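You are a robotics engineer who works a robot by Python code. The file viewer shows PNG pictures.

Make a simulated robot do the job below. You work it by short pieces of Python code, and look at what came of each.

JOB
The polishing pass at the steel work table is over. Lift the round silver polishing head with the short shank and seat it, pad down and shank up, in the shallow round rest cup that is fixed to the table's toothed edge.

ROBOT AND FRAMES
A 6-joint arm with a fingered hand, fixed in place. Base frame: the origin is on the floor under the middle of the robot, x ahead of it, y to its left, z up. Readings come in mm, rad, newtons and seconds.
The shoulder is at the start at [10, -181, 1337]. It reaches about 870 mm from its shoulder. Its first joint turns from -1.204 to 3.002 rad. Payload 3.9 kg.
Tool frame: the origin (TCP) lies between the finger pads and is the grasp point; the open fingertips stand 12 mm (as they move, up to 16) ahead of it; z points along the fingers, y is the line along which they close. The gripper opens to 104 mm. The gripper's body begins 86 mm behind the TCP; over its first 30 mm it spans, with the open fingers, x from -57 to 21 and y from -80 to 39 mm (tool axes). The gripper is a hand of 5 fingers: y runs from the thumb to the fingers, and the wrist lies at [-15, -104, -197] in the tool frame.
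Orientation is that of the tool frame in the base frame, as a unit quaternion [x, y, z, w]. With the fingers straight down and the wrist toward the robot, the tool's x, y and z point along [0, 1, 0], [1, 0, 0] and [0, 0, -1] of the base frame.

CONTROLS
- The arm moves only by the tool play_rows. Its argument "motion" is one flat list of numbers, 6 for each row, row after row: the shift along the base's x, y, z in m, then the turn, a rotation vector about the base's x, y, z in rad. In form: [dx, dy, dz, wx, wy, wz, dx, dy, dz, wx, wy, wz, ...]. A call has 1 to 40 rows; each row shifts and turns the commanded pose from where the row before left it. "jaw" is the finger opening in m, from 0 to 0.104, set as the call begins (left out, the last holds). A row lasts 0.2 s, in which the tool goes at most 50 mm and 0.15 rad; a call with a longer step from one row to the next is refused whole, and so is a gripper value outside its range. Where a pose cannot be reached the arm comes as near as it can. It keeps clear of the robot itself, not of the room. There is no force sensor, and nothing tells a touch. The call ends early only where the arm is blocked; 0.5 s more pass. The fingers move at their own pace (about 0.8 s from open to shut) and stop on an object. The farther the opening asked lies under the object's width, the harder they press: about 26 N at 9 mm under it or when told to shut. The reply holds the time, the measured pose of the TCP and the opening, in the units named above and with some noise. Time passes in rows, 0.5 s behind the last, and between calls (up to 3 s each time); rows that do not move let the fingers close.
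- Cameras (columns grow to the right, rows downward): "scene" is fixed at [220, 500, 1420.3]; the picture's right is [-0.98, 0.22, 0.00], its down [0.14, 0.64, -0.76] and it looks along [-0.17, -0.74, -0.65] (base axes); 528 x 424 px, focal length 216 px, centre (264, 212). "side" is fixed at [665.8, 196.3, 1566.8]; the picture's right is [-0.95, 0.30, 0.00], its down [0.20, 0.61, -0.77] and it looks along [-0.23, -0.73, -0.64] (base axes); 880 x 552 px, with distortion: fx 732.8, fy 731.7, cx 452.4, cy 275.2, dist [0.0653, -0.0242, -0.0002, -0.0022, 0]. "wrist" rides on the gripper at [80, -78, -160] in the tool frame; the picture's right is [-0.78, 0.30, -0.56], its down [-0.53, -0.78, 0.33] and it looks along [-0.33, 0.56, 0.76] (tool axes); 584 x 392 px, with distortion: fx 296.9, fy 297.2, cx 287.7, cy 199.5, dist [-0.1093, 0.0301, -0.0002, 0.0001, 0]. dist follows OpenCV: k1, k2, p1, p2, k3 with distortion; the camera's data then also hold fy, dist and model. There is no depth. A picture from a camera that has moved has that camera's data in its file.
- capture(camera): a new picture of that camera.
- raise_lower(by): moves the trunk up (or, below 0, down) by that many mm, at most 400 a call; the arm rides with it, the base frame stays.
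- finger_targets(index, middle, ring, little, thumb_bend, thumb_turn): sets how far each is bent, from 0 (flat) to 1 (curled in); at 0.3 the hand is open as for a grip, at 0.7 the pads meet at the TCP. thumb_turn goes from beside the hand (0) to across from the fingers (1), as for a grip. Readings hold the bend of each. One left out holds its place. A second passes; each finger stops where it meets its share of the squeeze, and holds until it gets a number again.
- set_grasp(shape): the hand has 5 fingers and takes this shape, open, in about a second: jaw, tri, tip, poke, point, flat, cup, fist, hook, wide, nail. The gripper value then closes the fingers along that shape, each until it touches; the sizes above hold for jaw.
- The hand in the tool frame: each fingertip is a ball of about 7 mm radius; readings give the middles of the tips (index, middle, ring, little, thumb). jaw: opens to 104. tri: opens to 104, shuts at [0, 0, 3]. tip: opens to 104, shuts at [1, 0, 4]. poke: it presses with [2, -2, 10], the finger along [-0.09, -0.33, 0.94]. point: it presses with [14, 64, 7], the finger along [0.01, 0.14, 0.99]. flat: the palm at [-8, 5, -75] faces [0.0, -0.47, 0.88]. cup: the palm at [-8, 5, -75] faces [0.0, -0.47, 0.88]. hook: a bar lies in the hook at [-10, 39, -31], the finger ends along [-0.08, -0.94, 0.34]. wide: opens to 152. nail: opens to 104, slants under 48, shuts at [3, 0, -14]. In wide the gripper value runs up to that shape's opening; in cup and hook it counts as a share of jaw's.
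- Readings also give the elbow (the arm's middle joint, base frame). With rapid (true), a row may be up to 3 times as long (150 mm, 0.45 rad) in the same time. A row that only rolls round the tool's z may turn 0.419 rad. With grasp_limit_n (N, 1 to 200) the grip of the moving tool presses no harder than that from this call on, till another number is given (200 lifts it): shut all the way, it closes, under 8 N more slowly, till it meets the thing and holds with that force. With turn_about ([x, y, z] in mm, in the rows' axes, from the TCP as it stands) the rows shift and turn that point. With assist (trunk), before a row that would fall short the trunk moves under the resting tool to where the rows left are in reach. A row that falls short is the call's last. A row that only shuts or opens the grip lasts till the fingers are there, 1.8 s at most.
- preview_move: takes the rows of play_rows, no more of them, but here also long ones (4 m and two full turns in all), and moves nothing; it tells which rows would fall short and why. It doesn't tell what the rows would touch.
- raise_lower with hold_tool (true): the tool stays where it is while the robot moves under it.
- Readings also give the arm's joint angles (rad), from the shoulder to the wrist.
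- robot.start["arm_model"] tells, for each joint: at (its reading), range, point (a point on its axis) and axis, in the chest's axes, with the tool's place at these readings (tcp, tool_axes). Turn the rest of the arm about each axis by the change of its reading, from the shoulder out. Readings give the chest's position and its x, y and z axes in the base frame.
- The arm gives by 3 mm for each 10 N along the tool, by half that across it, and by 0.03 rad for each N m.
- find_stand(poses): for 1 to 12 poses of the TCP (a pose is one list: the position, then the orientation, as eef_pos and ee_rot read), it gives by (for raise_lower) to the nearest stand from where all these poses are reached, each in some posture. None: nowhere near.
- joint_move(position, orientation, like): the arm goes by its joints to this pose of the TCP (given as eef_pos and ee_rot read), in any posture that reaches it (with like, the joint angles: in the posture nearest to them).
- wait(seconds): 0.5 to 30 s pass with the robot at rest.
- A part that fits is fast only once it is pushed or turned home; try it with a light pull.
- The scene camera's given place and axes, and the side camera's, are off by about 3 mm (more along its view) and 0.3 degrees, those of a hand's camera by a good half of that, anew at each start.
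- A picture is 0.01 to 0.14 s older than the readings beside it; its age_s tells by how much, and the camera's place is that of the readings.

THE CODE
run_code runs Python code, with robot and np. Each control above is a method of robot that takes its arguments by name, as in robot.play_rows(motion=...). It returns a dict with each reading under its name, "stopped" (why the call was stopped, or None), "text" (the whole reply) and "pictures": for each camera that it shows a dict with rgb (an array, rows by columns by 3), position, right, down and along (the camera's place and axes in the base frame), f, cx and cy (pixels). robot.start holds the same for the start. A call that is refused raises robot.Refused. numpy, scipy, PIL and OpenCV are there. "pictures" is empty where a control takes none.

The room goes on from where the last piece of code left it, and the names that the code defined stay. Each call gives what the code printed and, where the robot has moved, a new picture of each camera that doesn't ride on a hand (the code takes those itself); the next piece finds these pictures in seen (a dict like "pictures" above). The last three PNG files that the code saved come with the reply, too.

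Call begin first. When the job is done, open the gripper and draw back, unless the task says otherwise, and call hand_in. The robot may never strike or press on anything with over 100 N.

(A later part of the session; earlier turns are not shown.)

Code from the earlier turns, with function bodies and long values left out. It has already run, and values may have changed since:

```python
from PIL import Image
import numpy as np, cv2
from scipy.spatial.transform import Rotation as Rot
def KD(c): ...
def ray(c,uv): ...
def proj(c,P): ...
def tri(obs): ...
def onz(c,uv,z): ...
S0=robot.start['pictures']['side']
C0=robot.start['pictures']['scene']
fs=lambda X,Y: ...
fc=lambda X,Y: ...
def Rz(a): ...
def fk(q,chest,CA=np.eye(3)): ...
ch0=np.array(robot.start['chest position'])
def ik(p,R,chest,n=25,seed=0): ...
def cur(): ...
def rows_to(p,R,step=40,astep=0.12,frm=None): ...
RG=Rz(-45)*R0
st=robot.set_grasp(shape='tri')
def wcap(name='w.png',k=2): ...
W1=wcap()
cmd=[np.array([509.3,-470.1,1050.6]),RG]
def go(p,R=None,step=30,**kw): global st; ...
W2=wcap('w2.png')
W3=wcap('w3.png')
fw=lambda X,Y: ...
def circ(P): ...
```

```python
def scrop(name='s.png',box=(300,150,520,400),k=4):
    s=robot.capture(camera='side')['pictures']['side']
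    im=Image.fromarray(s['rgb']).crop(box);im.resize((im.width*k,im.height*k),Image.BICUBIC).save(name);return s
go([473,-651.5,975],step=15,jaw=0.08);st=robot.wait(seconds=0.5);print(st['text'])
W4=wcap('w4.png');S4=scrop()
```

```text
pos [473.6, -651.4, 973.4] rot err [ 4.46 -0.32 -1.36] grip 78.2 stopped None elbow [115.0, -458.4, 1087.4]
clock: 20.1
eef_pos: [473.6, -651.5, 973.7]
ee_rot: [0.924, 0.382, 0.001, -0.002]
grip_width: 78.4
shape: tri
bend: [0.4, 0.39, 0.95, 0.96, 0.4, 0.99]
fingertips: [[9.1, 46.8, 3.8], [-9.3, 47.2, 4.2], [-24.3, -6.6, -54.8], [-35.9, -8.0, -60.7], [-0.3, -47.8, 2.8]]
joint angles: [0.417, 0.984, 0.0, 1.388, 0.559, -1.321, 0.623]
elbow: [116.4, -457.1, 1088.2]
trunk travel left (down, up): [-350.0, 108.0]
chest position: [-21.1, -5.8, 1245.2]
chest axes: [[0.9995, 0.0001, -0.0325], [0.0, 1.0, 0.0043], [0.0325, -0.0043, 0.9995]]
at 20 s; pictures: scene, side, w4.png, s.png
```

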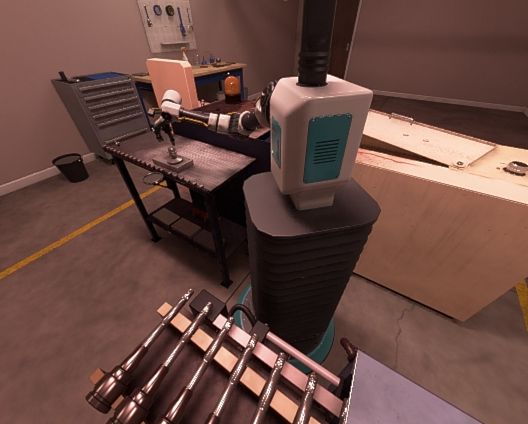

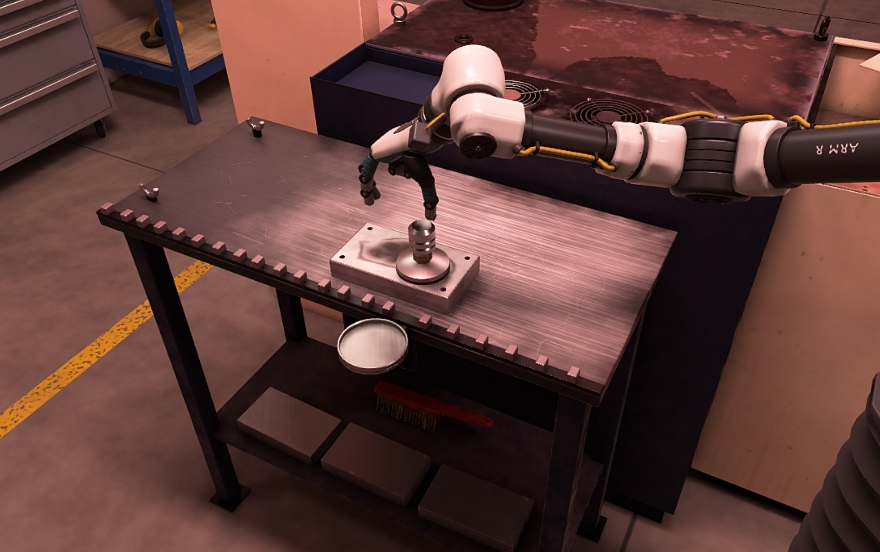

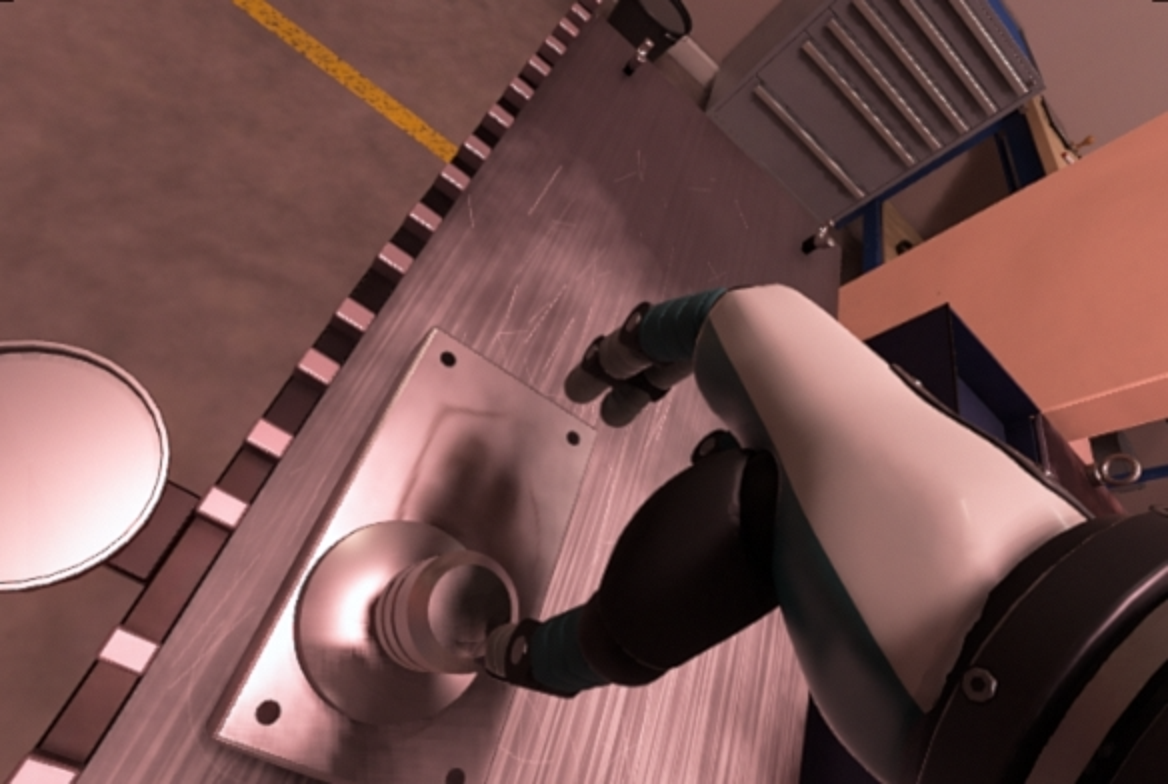

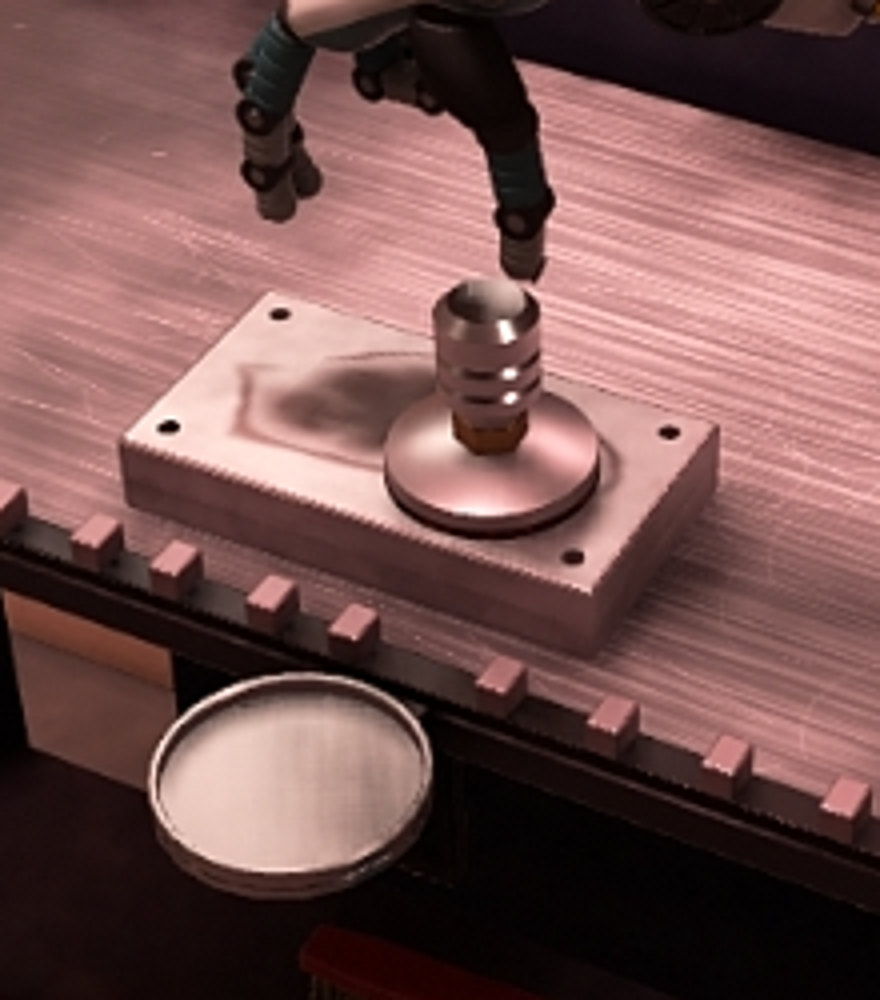

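```python
f4=lambda X,Y:(300+X/4-.5,150+Y/4-.5)
print('top now',tri([(S4,f4(487,301)),(W4,fw(469,606))]))
go([473,-651.5,1010],step=20)
ims=[]
for i in range(6):
    st=robot.wait(seconds=1.0)
    s=robot.capture(camera='side')['pictures']['side'];ims.append(s['rgb'][190:320,320:490]);print(st['clock'])
M=np.vstack([np.hstack(ims[:3]),np.hstack(ims[3:])])
Image.fromarray(M).resize((M.shape[1]*3,M.shape[0]*3),Image.BICUBIC).save('m.png')
W5=wcap('w5.png')
```

```text
top now (array([ 454.02, -616.72,  957.93]), [2.0, 2.0])
pos [473.5, -652.5, 1011.0] rot err [ 3.38 -2.93 -1.36] grip 78.3 stopped None elbow [120.6, -463.0, 1099.8]
21.8
22.8
23.8
24.8
25.8
26.8
at 27 s; pictures: scene, side, m.png, w5.png
```

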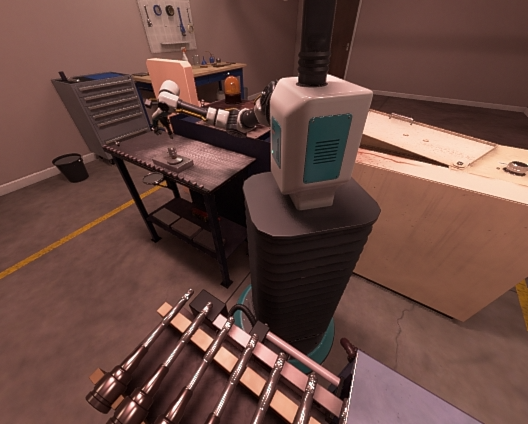

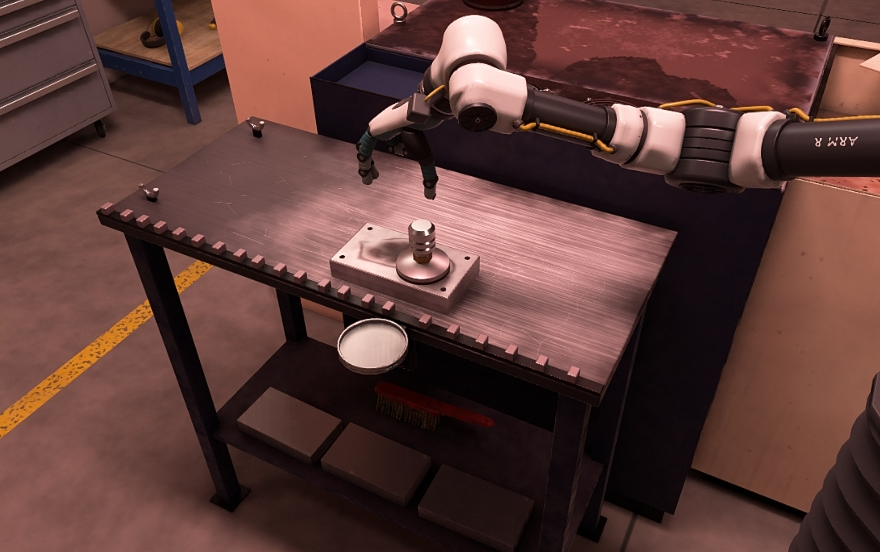

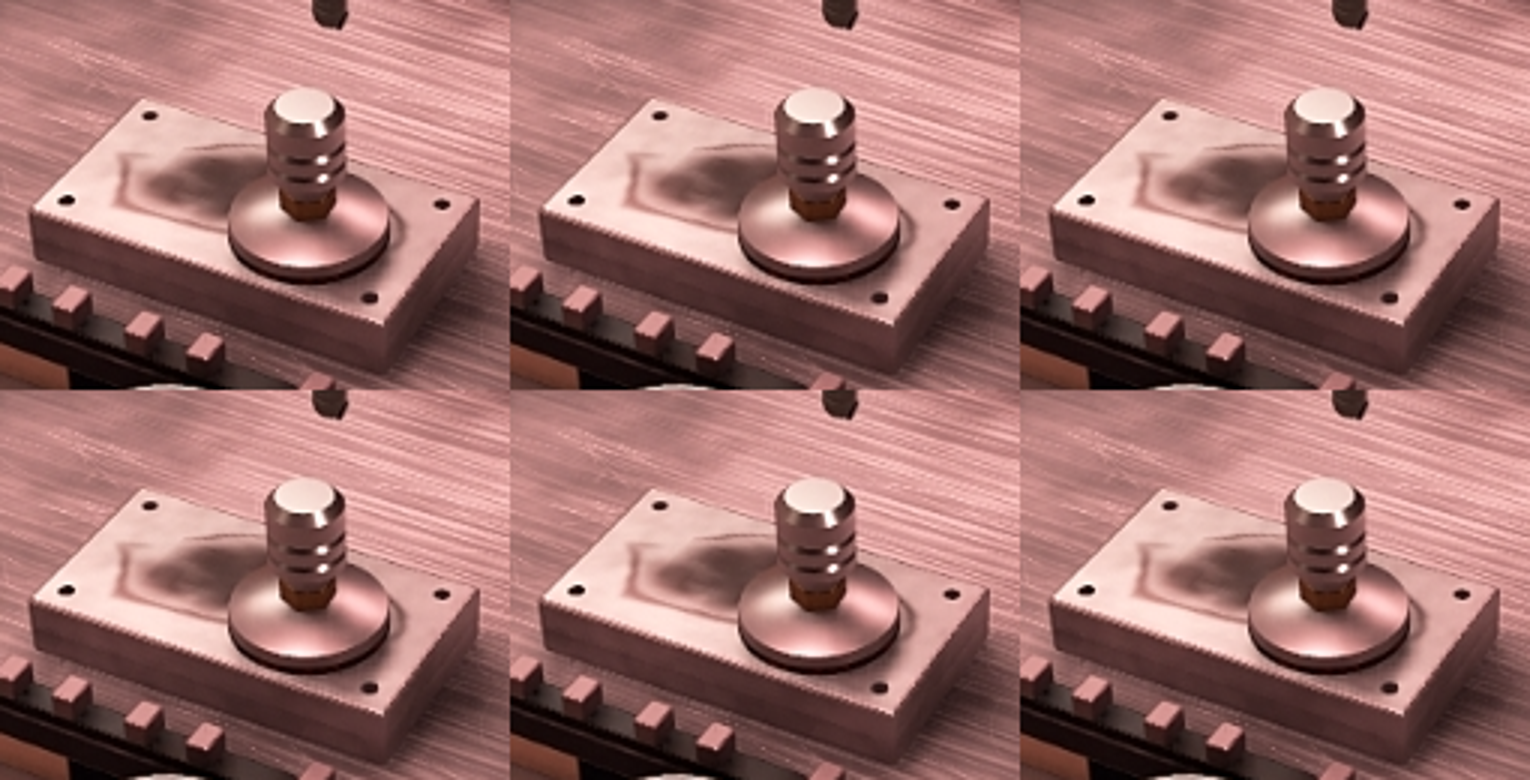

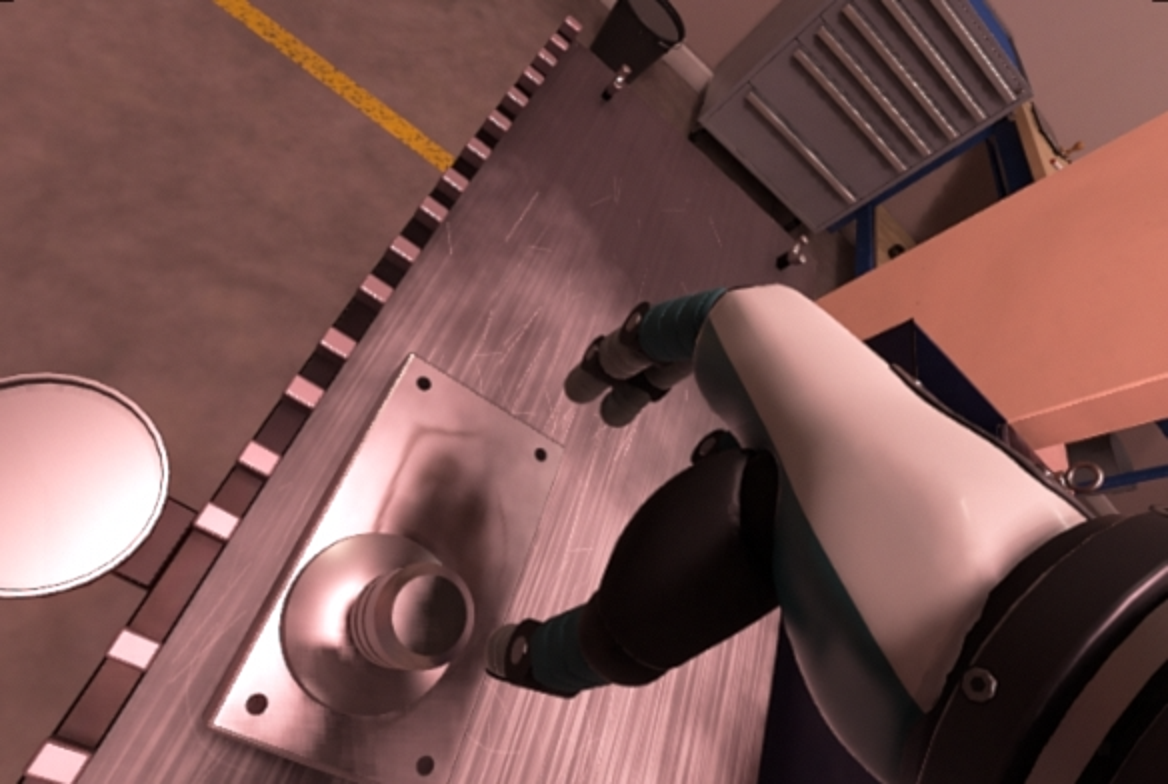

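```python
print('top',tri([(S4,f4(487,301)),(W5,fw(429,615))]))
print('disc',circ([onz(W5,fw(*p),889) for p in [(280,620),(365,533),(365,716),(440,676),(305,690),(303,562)]]))
go([454.3,-617,1005],step=20,jaw=0.09);go([454.3,-617,975],step=15);st=robot.wait(seconds=0.5)
W6=wcap('w6.png');S6=scrop()
```

```text
top (array([ 452.42, -617.81,  956.85]), [0.7, 0.7])
disc (array([ 453.83, -617.8 ]), np.float64(40.1), np.float64(0.59))
pos [453.7, -616.0, 1004.8] rot err [ 2.61 -1.08 -3.2 ] grip 88.8 stopped None elbow [75.1, -485.2, 1120.8]
pos [454.4, -616.4, 974.9] rot err [ 5.54  2.3  -1.36] grip 88.8 stopped None elbow [72.7, -480.0, 1105.7]
at 29 s; pictures: scene, side, w6.png, s.png
```

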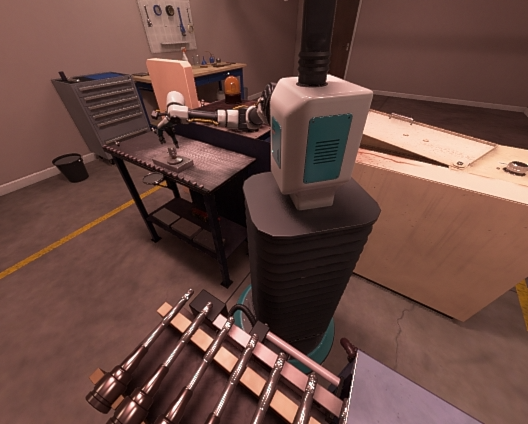

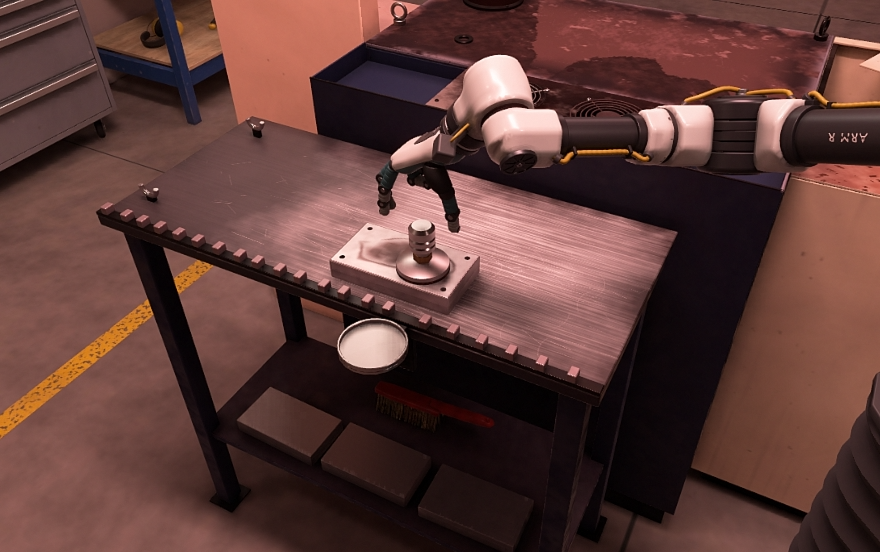

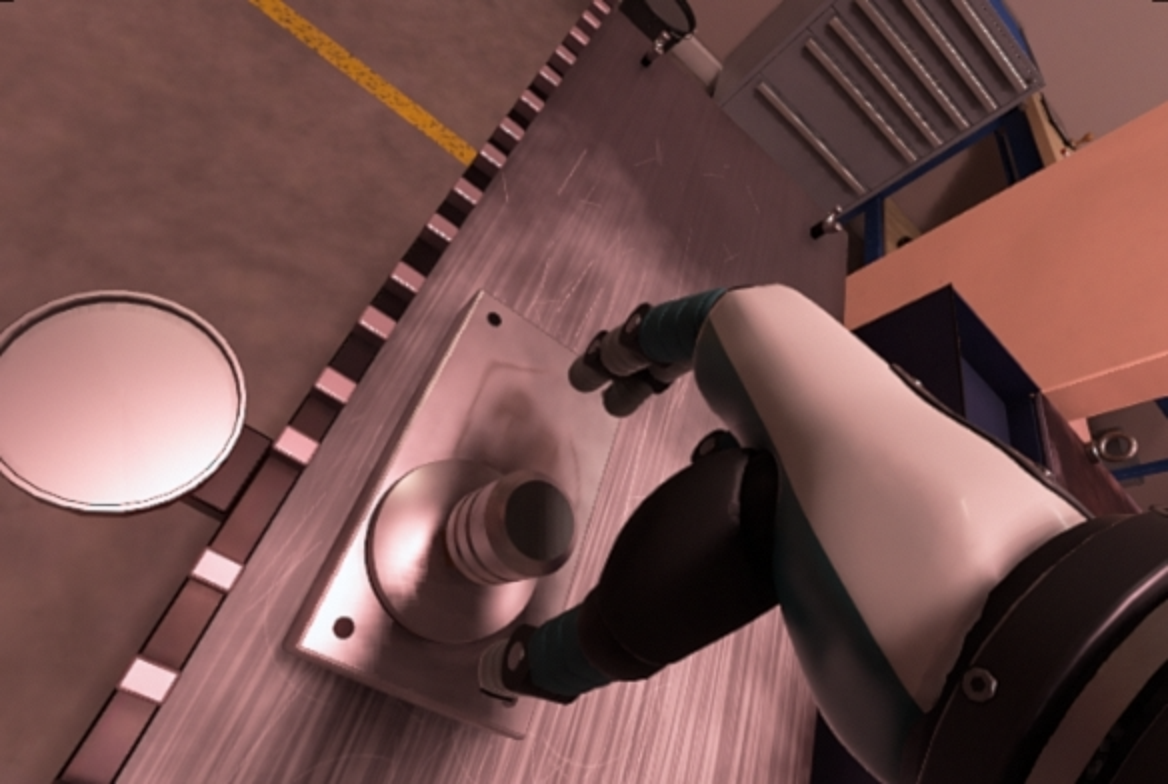

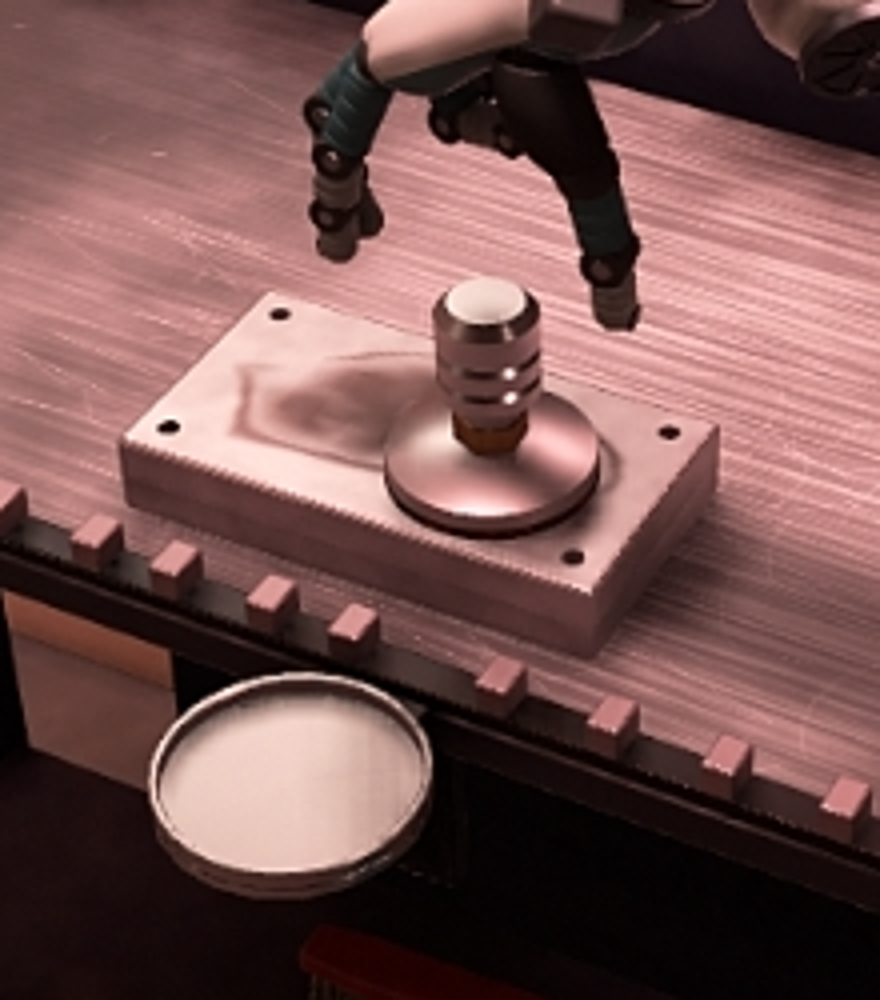

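```python
print('top',tri([(S6,f4(487,301)),(W6,fw(539,519))]), onz(W6,fw(539,519),957))
def tips(): 
    p,R=cur();return R.apply(np.array(st['fingertips']))+p
print('tips in wrist x2',(proj(W6,tips()[[0,1,4]])+.5)*2)
print('tips in side x4',(proj(S6,tips()[[0,1,4]])+.5-[300,150])*4)
go([453.8,-617.3,934],step=10);go([453.8,-617.3,934],jaw=0.058);st=robot.wait(seconds=0.5);print(st['text'])
W7=wcap('w7.png');S7=scrop()
```

```text
top (array([ 452.96, -619.05,  956.71]), [1.6, 1.6]) [ 454.38 -619.8   957.  ]
tips in wrist x2 [[578.26 380.07]
 [612.77 403.63]
 [498.62 677.83]]
tips in side x4 [[339.25 245.49]
 [363.32 221.26]
 [615.08 308.33]]
pos [455.0, -618.0, 933.7] rot err [ 3.7   1.53 -1.36] grip 88.8 stopped None elbow [71.4, -466.2, 1079.4]
pos [455.0, -618.0, 933.8] rot err [ 3.7   1.53 -1.36] grip 56.8 stopped None elbow [71.4, -466.2, 1079.4]
clock: 32.4
eef_pos: [455.0, -618.0, 933.8]
ee_rot: [0.924, 0.382, 0.0, -0.002]
grip_width: 56.8
shape: tri
bend: [0.48, 0.48, 0.95, 0.96, 0.49, 1.0]
fingertips: [[7.8, 35.3, 4.1], [-7.5, 35.7, 4.0], [-24.3, -6.6, -54.8], [-35.5, -7.6, -61.8], [-0.2, -37.6, 2.3]]
joint angles: [0.171, 1.033, 0.0, 1.559, 0.569, -1.244, 0.824]
elbow: [71.4, -466.2, 1079.4]
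trunk travel left (down, up): [-350.0, 108.0]
chest position: [-21.4, -5.7, 1245.2]
chest axes: [[0.9995, 0.0001, -0.0322], [0.0, 1.0, 0.0043], [0.0322, -0.0043, 0.9995]]
at 32 s; pictures: scene, side, w7.png, s.png
```

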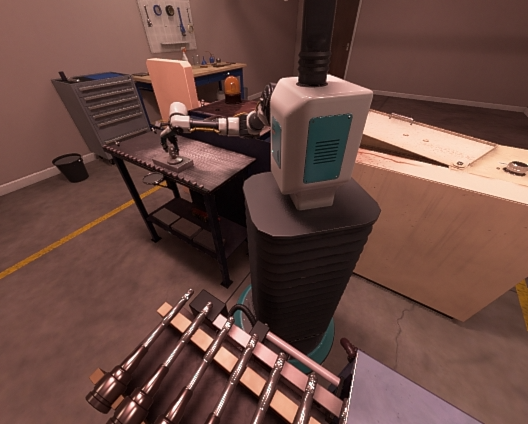

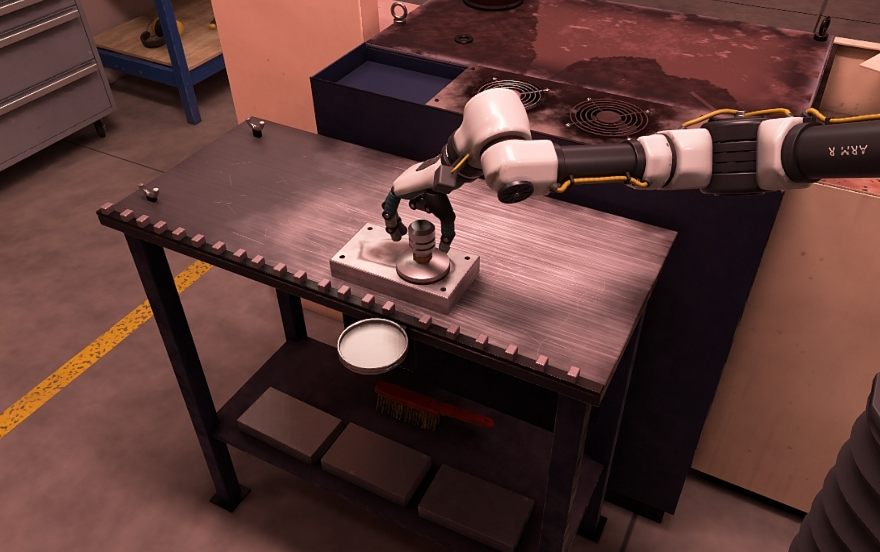

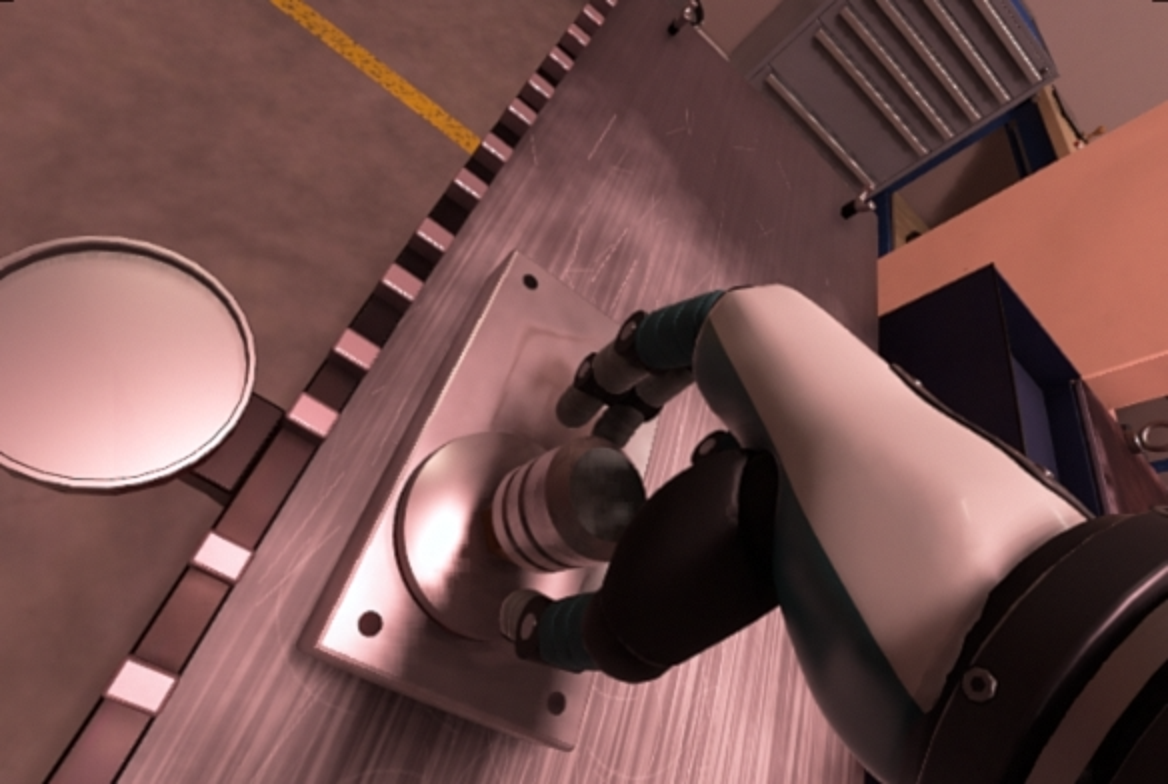

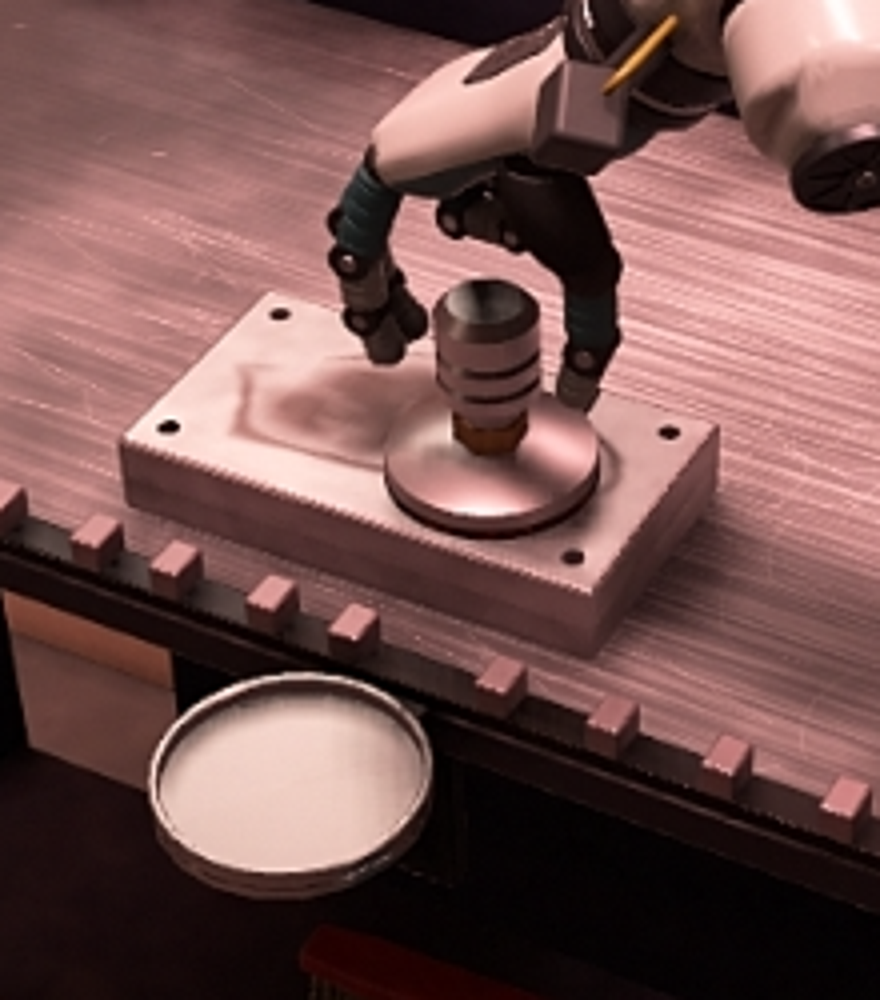

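```python
p,R=cur()
t=onz(W7,fw(607,493),957);print(t,R.inv().apply(t-p))
t=tri([(S7,f4(487,301)),(W7,fw(607,493))]);print(t,R.inv().apply(t[0]-p))
def overlay(c,P,box,k,name,P2=None):
    im=Image.fromarray(c['rgb']).crop(box);im=np.array(im.resize((im.width*k,im.height*k),Image.BICUBIC))
    im=(255*(im/255.)**0.7).astype(np.uint8)
    for Q,col in [(P,(0,255,0)),(P2,(0,200,255))]:
        if Q is None: continue
        for u in (proj(c,Q)+.5-box[:2])*k: cv2.circle(im,(int(round(u[0])),int(round(u[1]))),2,col,-1)
    Image.fromarray(im).save(name)
def ring(c,r,n=36):
    a=np.linspace(0,2*np.pi,n,endpoint=False);return np.c_[c[0]+r*np.cos(a),c[1]+r*np.sin(a),np.full(n,c[2])]
P2=np.vstack([ring([p[0],p[1],957],14),ring([p[0],p[1],889],40.5),ring([p[0],p[1],935],19)])
overlay(W7,tips()[[0,1,4]],(180,150,360,340),5,'o1.png',P2)
overlay(S7,tips()[[0,1,4]],(370,190,480,300),8,'o2.png',P2)
```

```text
[ 453.65 -619.57  957.  ] [ -2.03   0.08 -23.2 ]
(array([ 452.7 , -618.23,  957.37]), [1.2, 1.2]) [ -1.75  -1.54 -23.57]
at 32 s; pictures: o1.png, o2.png
```

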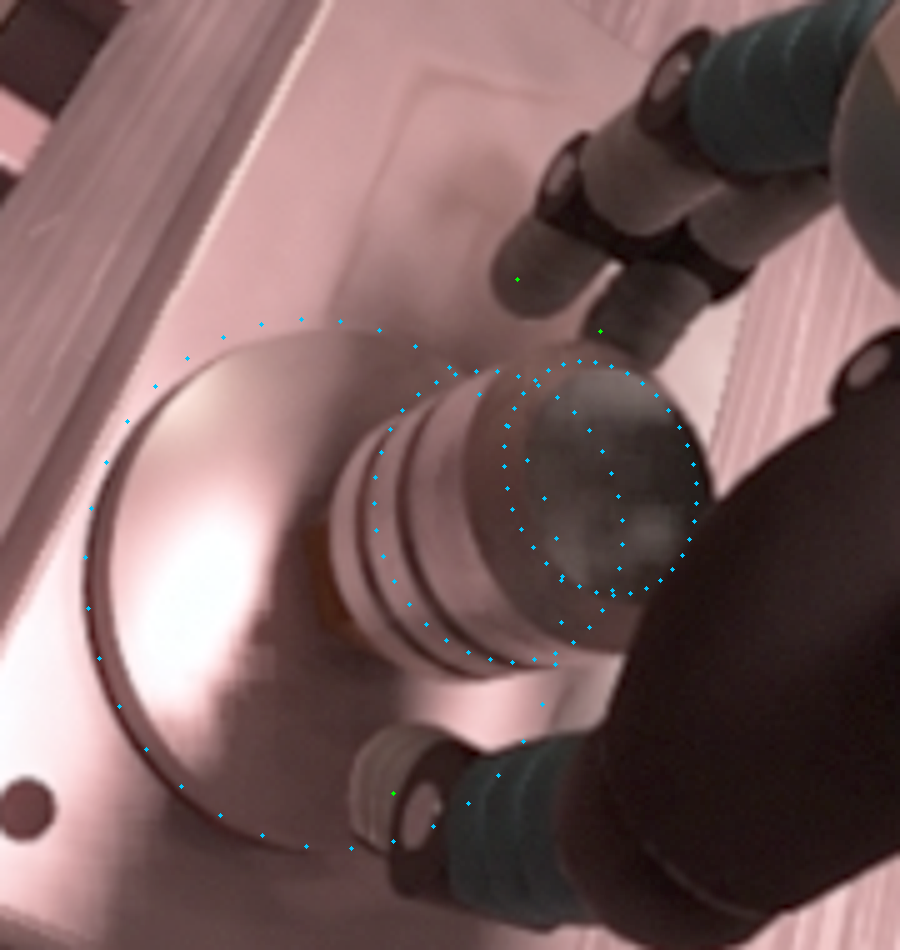

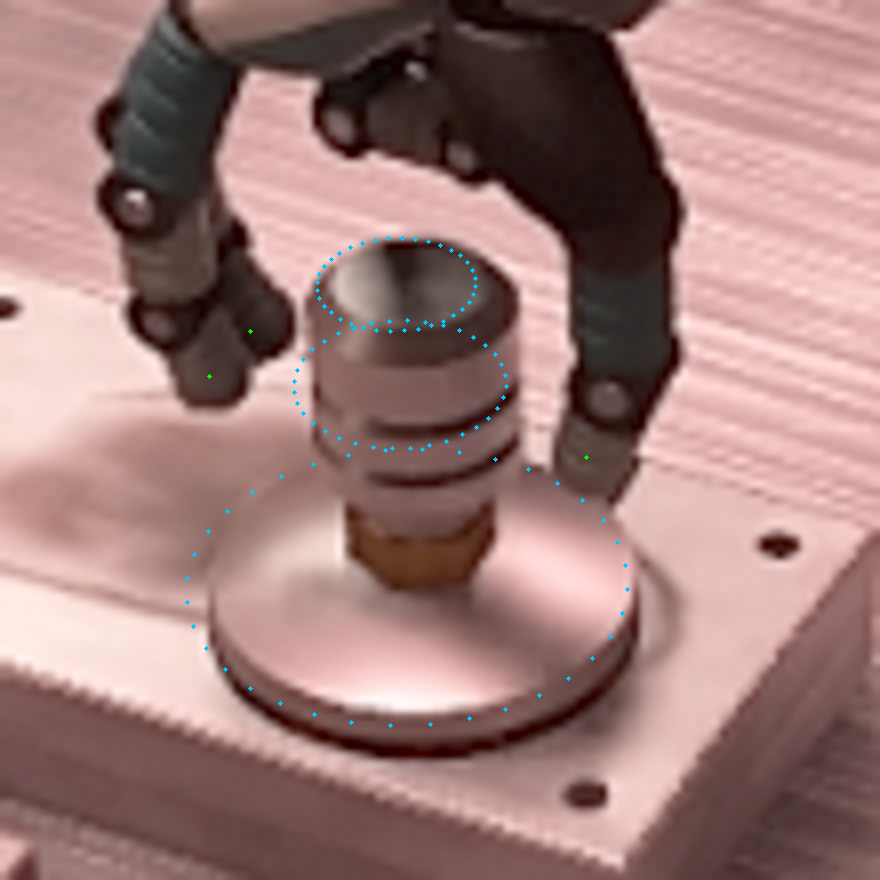

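```python
go([453.0,-616.8,934],jaw=0.045)
st=robot.play_rows(motion=[0]*6*4,jaw=0.0);print(st['text'])
W8=wcap('w8.png');S8=scrop()
```

```text
pos [453.8, -616.9, 933.7] rot err [ 3.7   1.53 -1.36] grip 44.5 stopped None elbow [70.4, -468.2, 1083.7]
clock: 35.5
eef_pos: [453.6, -616.9, 933.5]
ee_rot: [0.925, 0.381, 0.0, -0.001]
grip_width: 26.7
shape: tri
bend: [0.61, 0.62, 1.0, 1.0, 0.57, 1.0]
fingertips: [[8.1, 19.0, 3.9], [-8.9, 18.1, 4.2], [-25.3, -6.6, -61.9], [-35.8, -6.6, -67.8], [0.4, -22.3, 2.8]]
joint angles: [0.161, 1.04, 0.0, 1.566, 0.572, -1.241, 0.833]
elbow: [70.4, -468.2, 1083.7]
joints allow a turn about the tool's z of: [1.745, -1.396]
trunk travel left (down, up): [-350.0, 108.0]
chest position: [-21.4, -5.7, 1245.2]
chest axes: [[0.9995, 0.0001, -0.0322], [0.0, 1.0, 0.0042], [0.0322, -0.0042, 0.9995]]
at 36 s; pictures: scene, side, w8.png, s.png
```

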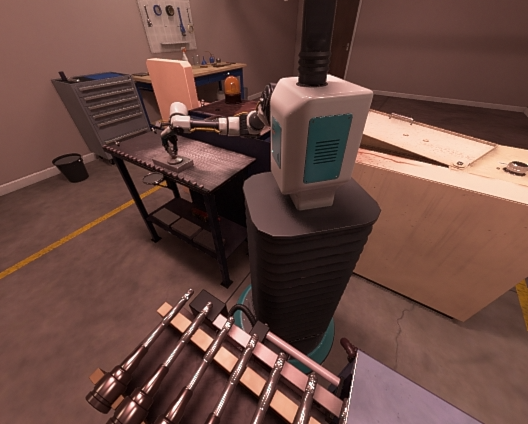

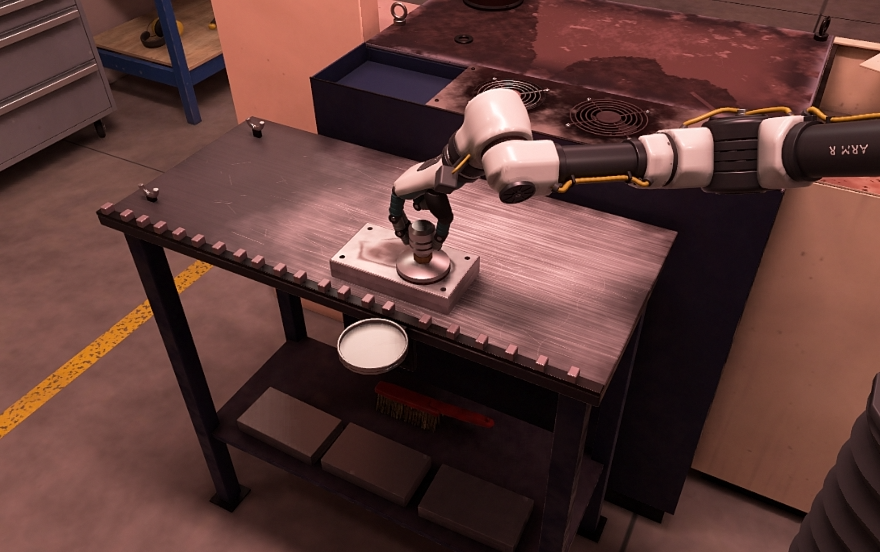

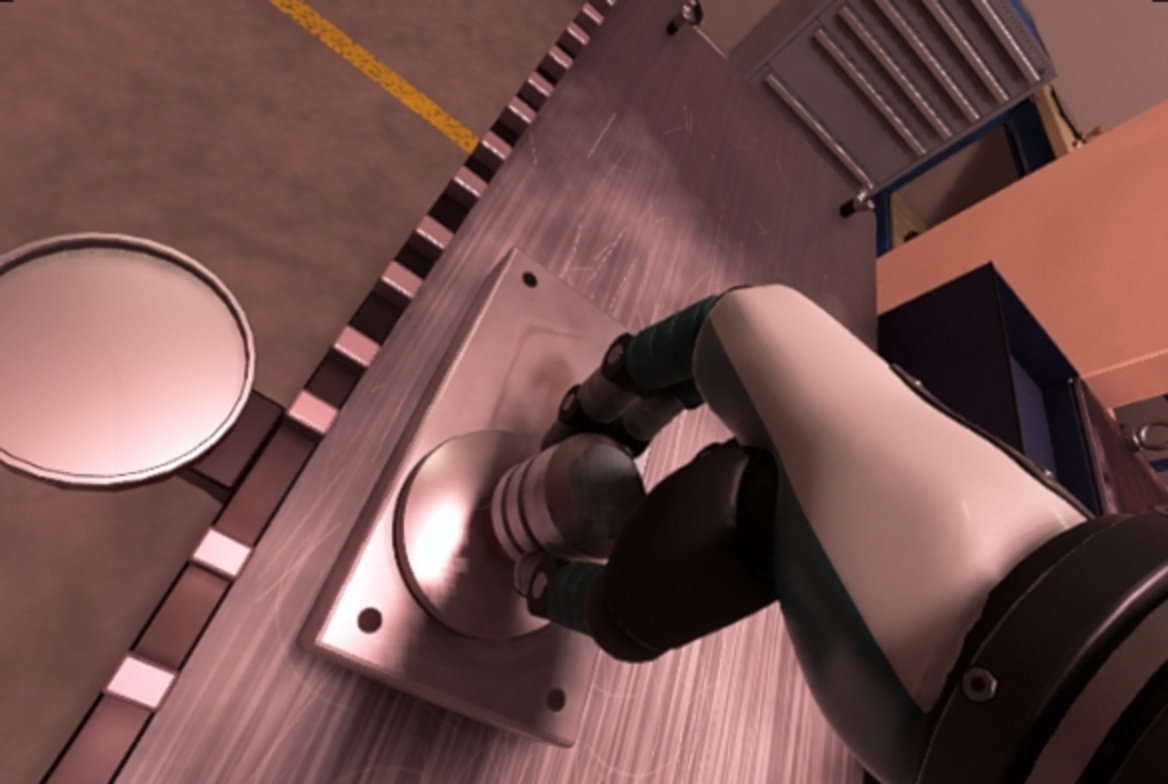

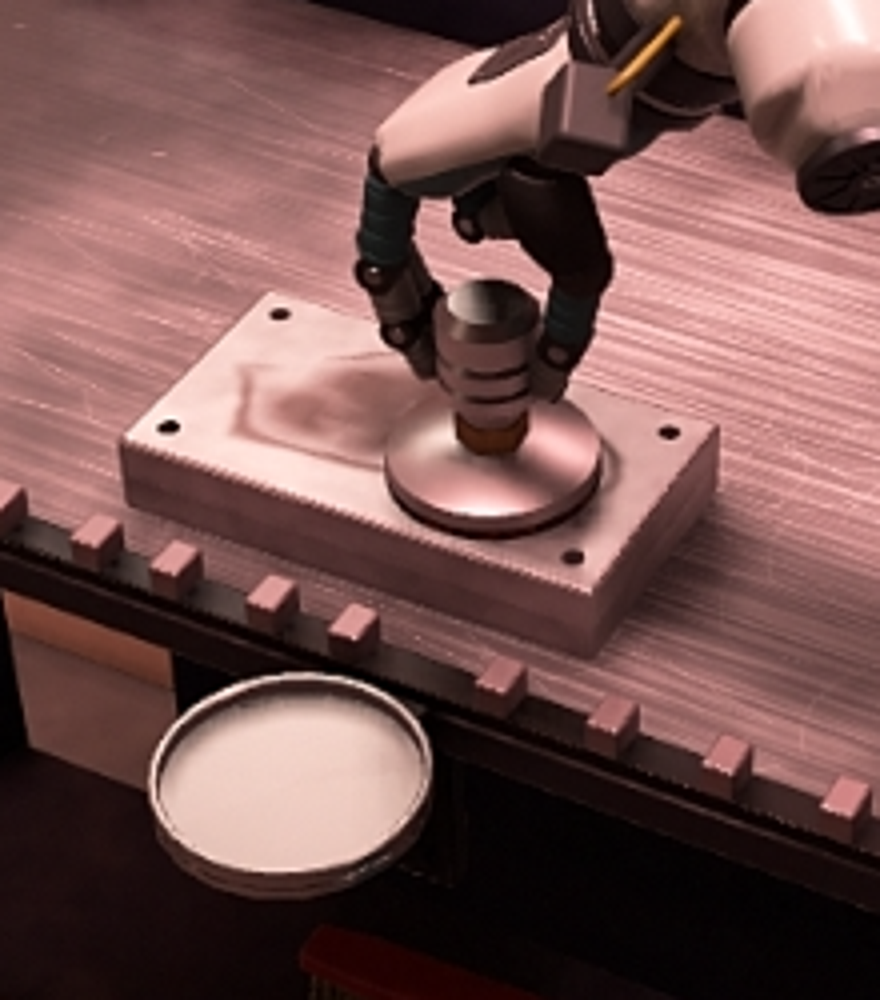

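```python
go([453.0,-616.8,949],step=4);W9a=wcap('w9.png')
st=robot.wait(seconds=2);print(st['text'])
W9=wcap('w9.png');S9=scrop()
M=np.hstack([c['rgb'][190:340,180:340] for c in (W8,W9a,W9)])
Image.fromarray(M).resize((M.shape[1]*3,M.shape[0]*3),Image.BICUBIC).save('m.png')
```

```text
pos [453.0, -617.4, 948.7] rot err [ 3.69  1.53 -3.97] grip 22.4 stopped None elbow [65.7, -472.8, 1094.7]
clock: 38.7
eef_pos: [453.0, -617.6, 948.6]
ee_rot: [0.924, 0.382, 0.0, -0.003]
grip_width: 22.8
shape: tri
bend: [0.61, 0.62, 1.0, 1.0, 0.58, 1.0]
fingertips: [[7.2, 19.6, 4.1], [-9.8, 18.3, 4.6], [-24.7, -3.9, -65.0], [-37.2, -5.5, -70.4], [-0.3, -23.8, 2.7]]
joint angles: [0.164, 1.075, 0.0, 1.588, 0.606, -1.264, 0.845]
elbow: [65.7, -472.8, 1094.7]
trunk travel left (down, up): [-350.0, 108.0]
chest position: [-20.9, -6.4, 1245.2]
chest axes: [[0.9995, 0.0002, -0.0326], [0.0, 1.0, 0.0048], [0.0326, -0.0048, 0.9995]]
at 39 s; pictures: scene, side, w9.png, s.png, m.png
```

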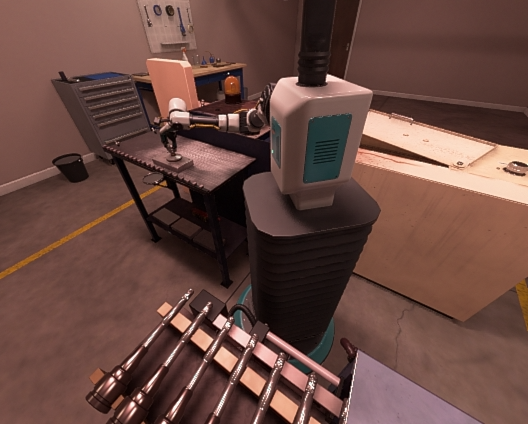

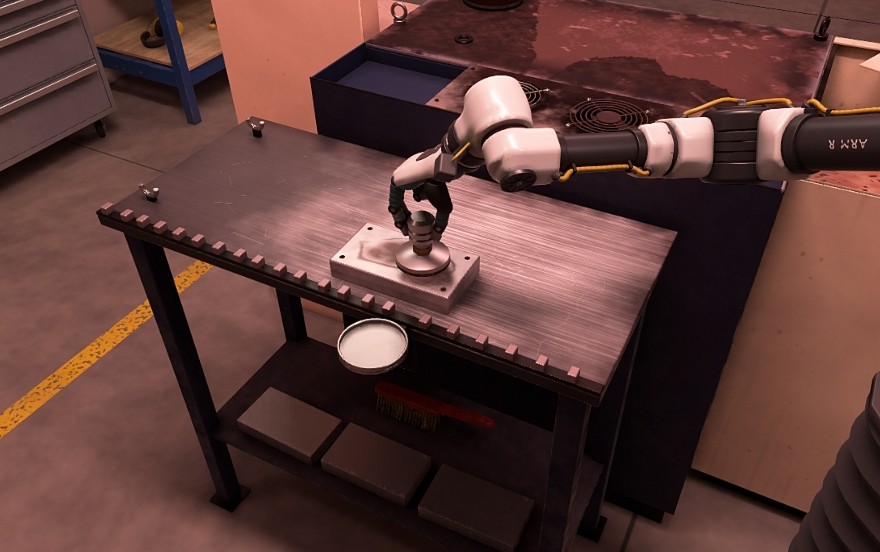

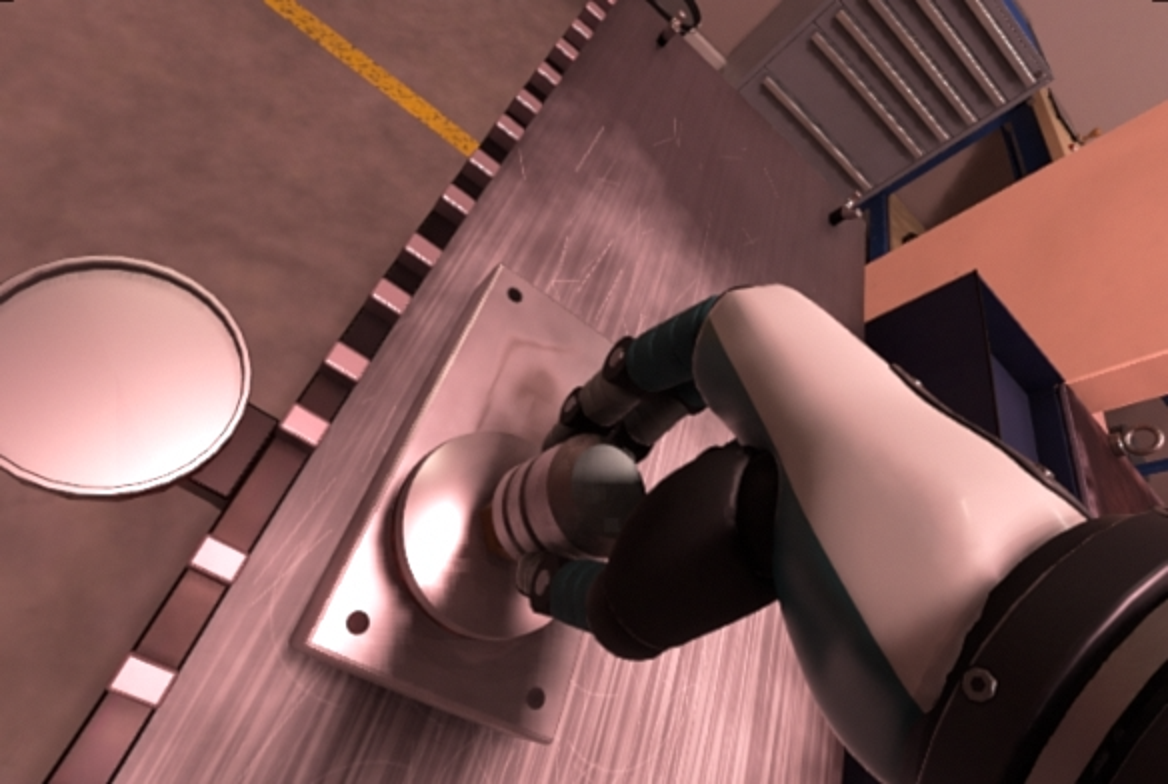

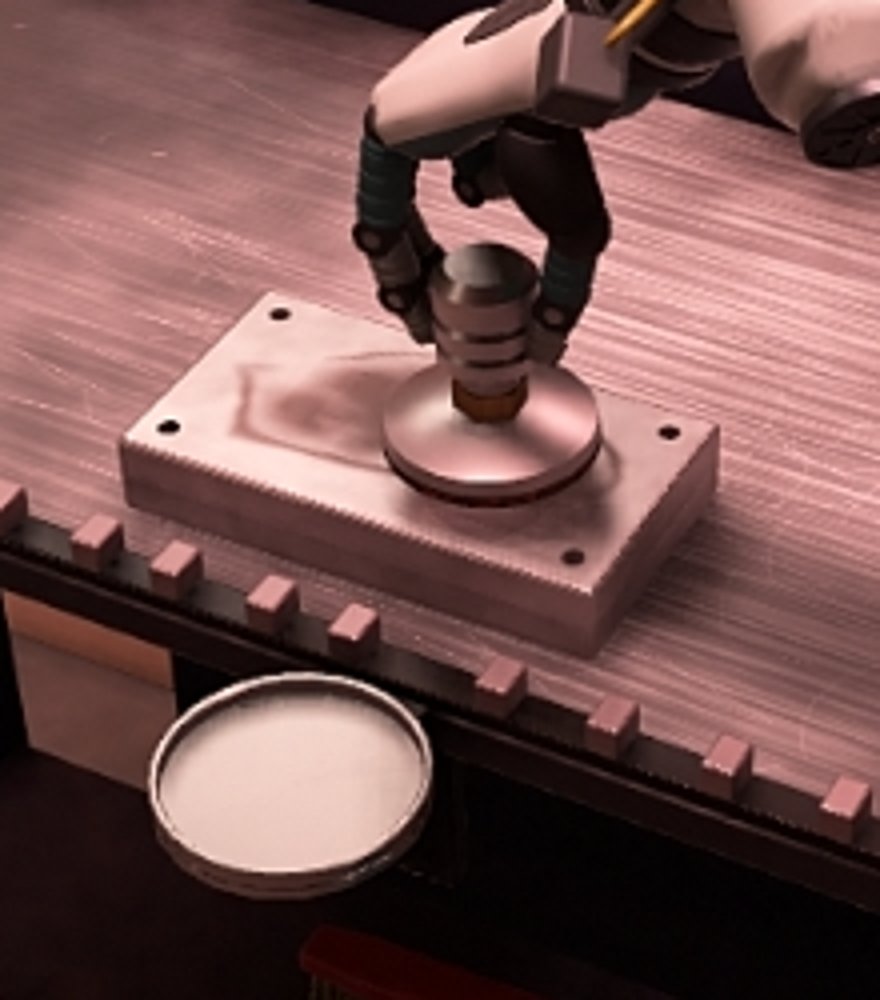

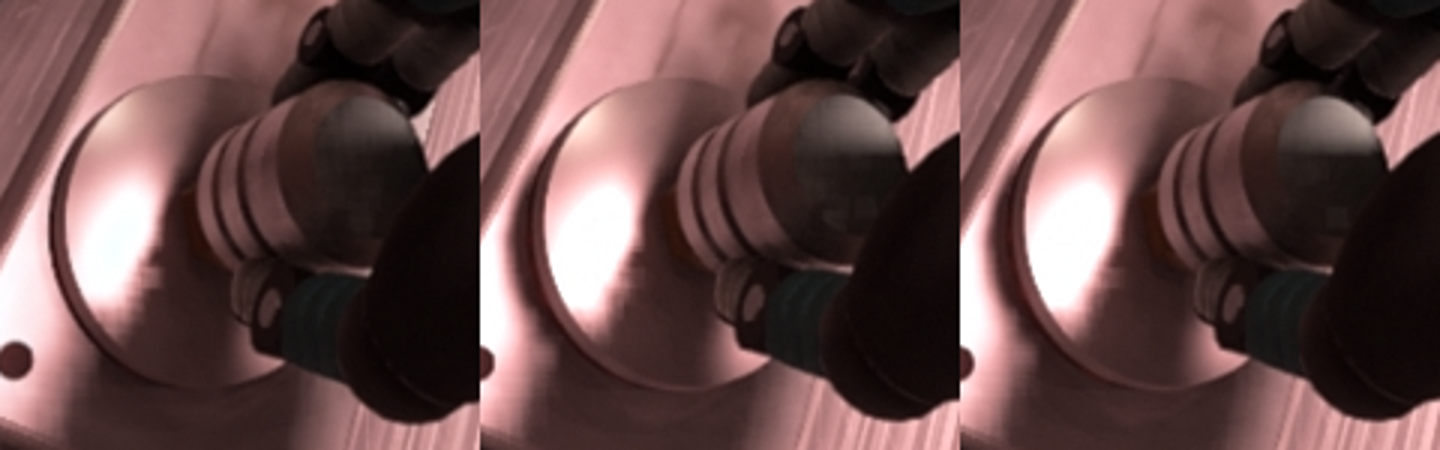

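```python
m=rows_to([453,-616.8,960],RG,step=6,frm=tuple(cmd))+rows_to([555,-509,960],RG,step=10,frm=(np.array([453,-616.8,960]),RG))+rows_to([555,-509,895],RG,step=10,frm=(np.array([555,-509,960]),RG))
pv=robot.preview_move(motion=m)['text'];print(pv)
if 'would fall short' not in pv:
    go([453,-616.8,960],step=6);go([555,-509,960],step=8)
    go([555,-509,930],step=6)
    st=robot.wait(seconds=0.7);print(st['text'])
    W10=wcap('w10.png');S10=scrop(box=(290,200,470,400),k=5)
```

```text
every row is in reach
fingertips at the last pose, as now bent (base frame): [[575.0, -517.0, 891.0], [561.0, -529.0, 891.0], [535.0, -524.0, 960.0], [525.0, -531.0, 966.0], [539.0, -493.0, 892.0]]
pos [452.7, -616.5, 960.5] rot err [ 2.93  3.38 -3.2 ] grip 22.8 stopped None elbow [68.5, -476.5, 1099.6]
pos [556.0, -508.4, 960.2] rot err [ 2.93  3.38 -1.36] grip 22.7 stopped None elbow [207.0, -347.8, 1024.3]
pos [556.2, -510.4, 928.5] rot err [ 3.7   1.53 -1.36] grip 22.7 stopped None elbow [199.3, -342.2, 1017.2]
clock: 46.2
eef_pos: [556.2, -510.4, 928.8]
ee_rot: [0.924, 0.382, 0.001, -0.002]
grip_width: 22.7
shape: tri
bend: [0.61, 0.62, 1.0, 1.0, 0.58, 1.0]
fingertips: [[7.2, 19.6, 4.1], [-9.3, 18.1, 3.9], [-24.7, -3.9, -65.0], [-37.2, -5.5, -70.4], [-0.3, -23.8, 2.7]]
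joint angles: [0.592, 0.513, 0.0, 1.381, 0.072, -1.443, 0.632]
elbow: [198.1, -345.9, 1014.6]
trunk travel left (down, up): [-350.0, 108.0]
chest position: [-18.8, -5.0, 1246.3]
chest axes: [[0.9994, 0.0001, -0.0336], [0.0, 1.0, 0.0039], [0.0336, -0.0039, 0.9994]]
at 46 s; pictures: scene, side, w10.png, s.png
```

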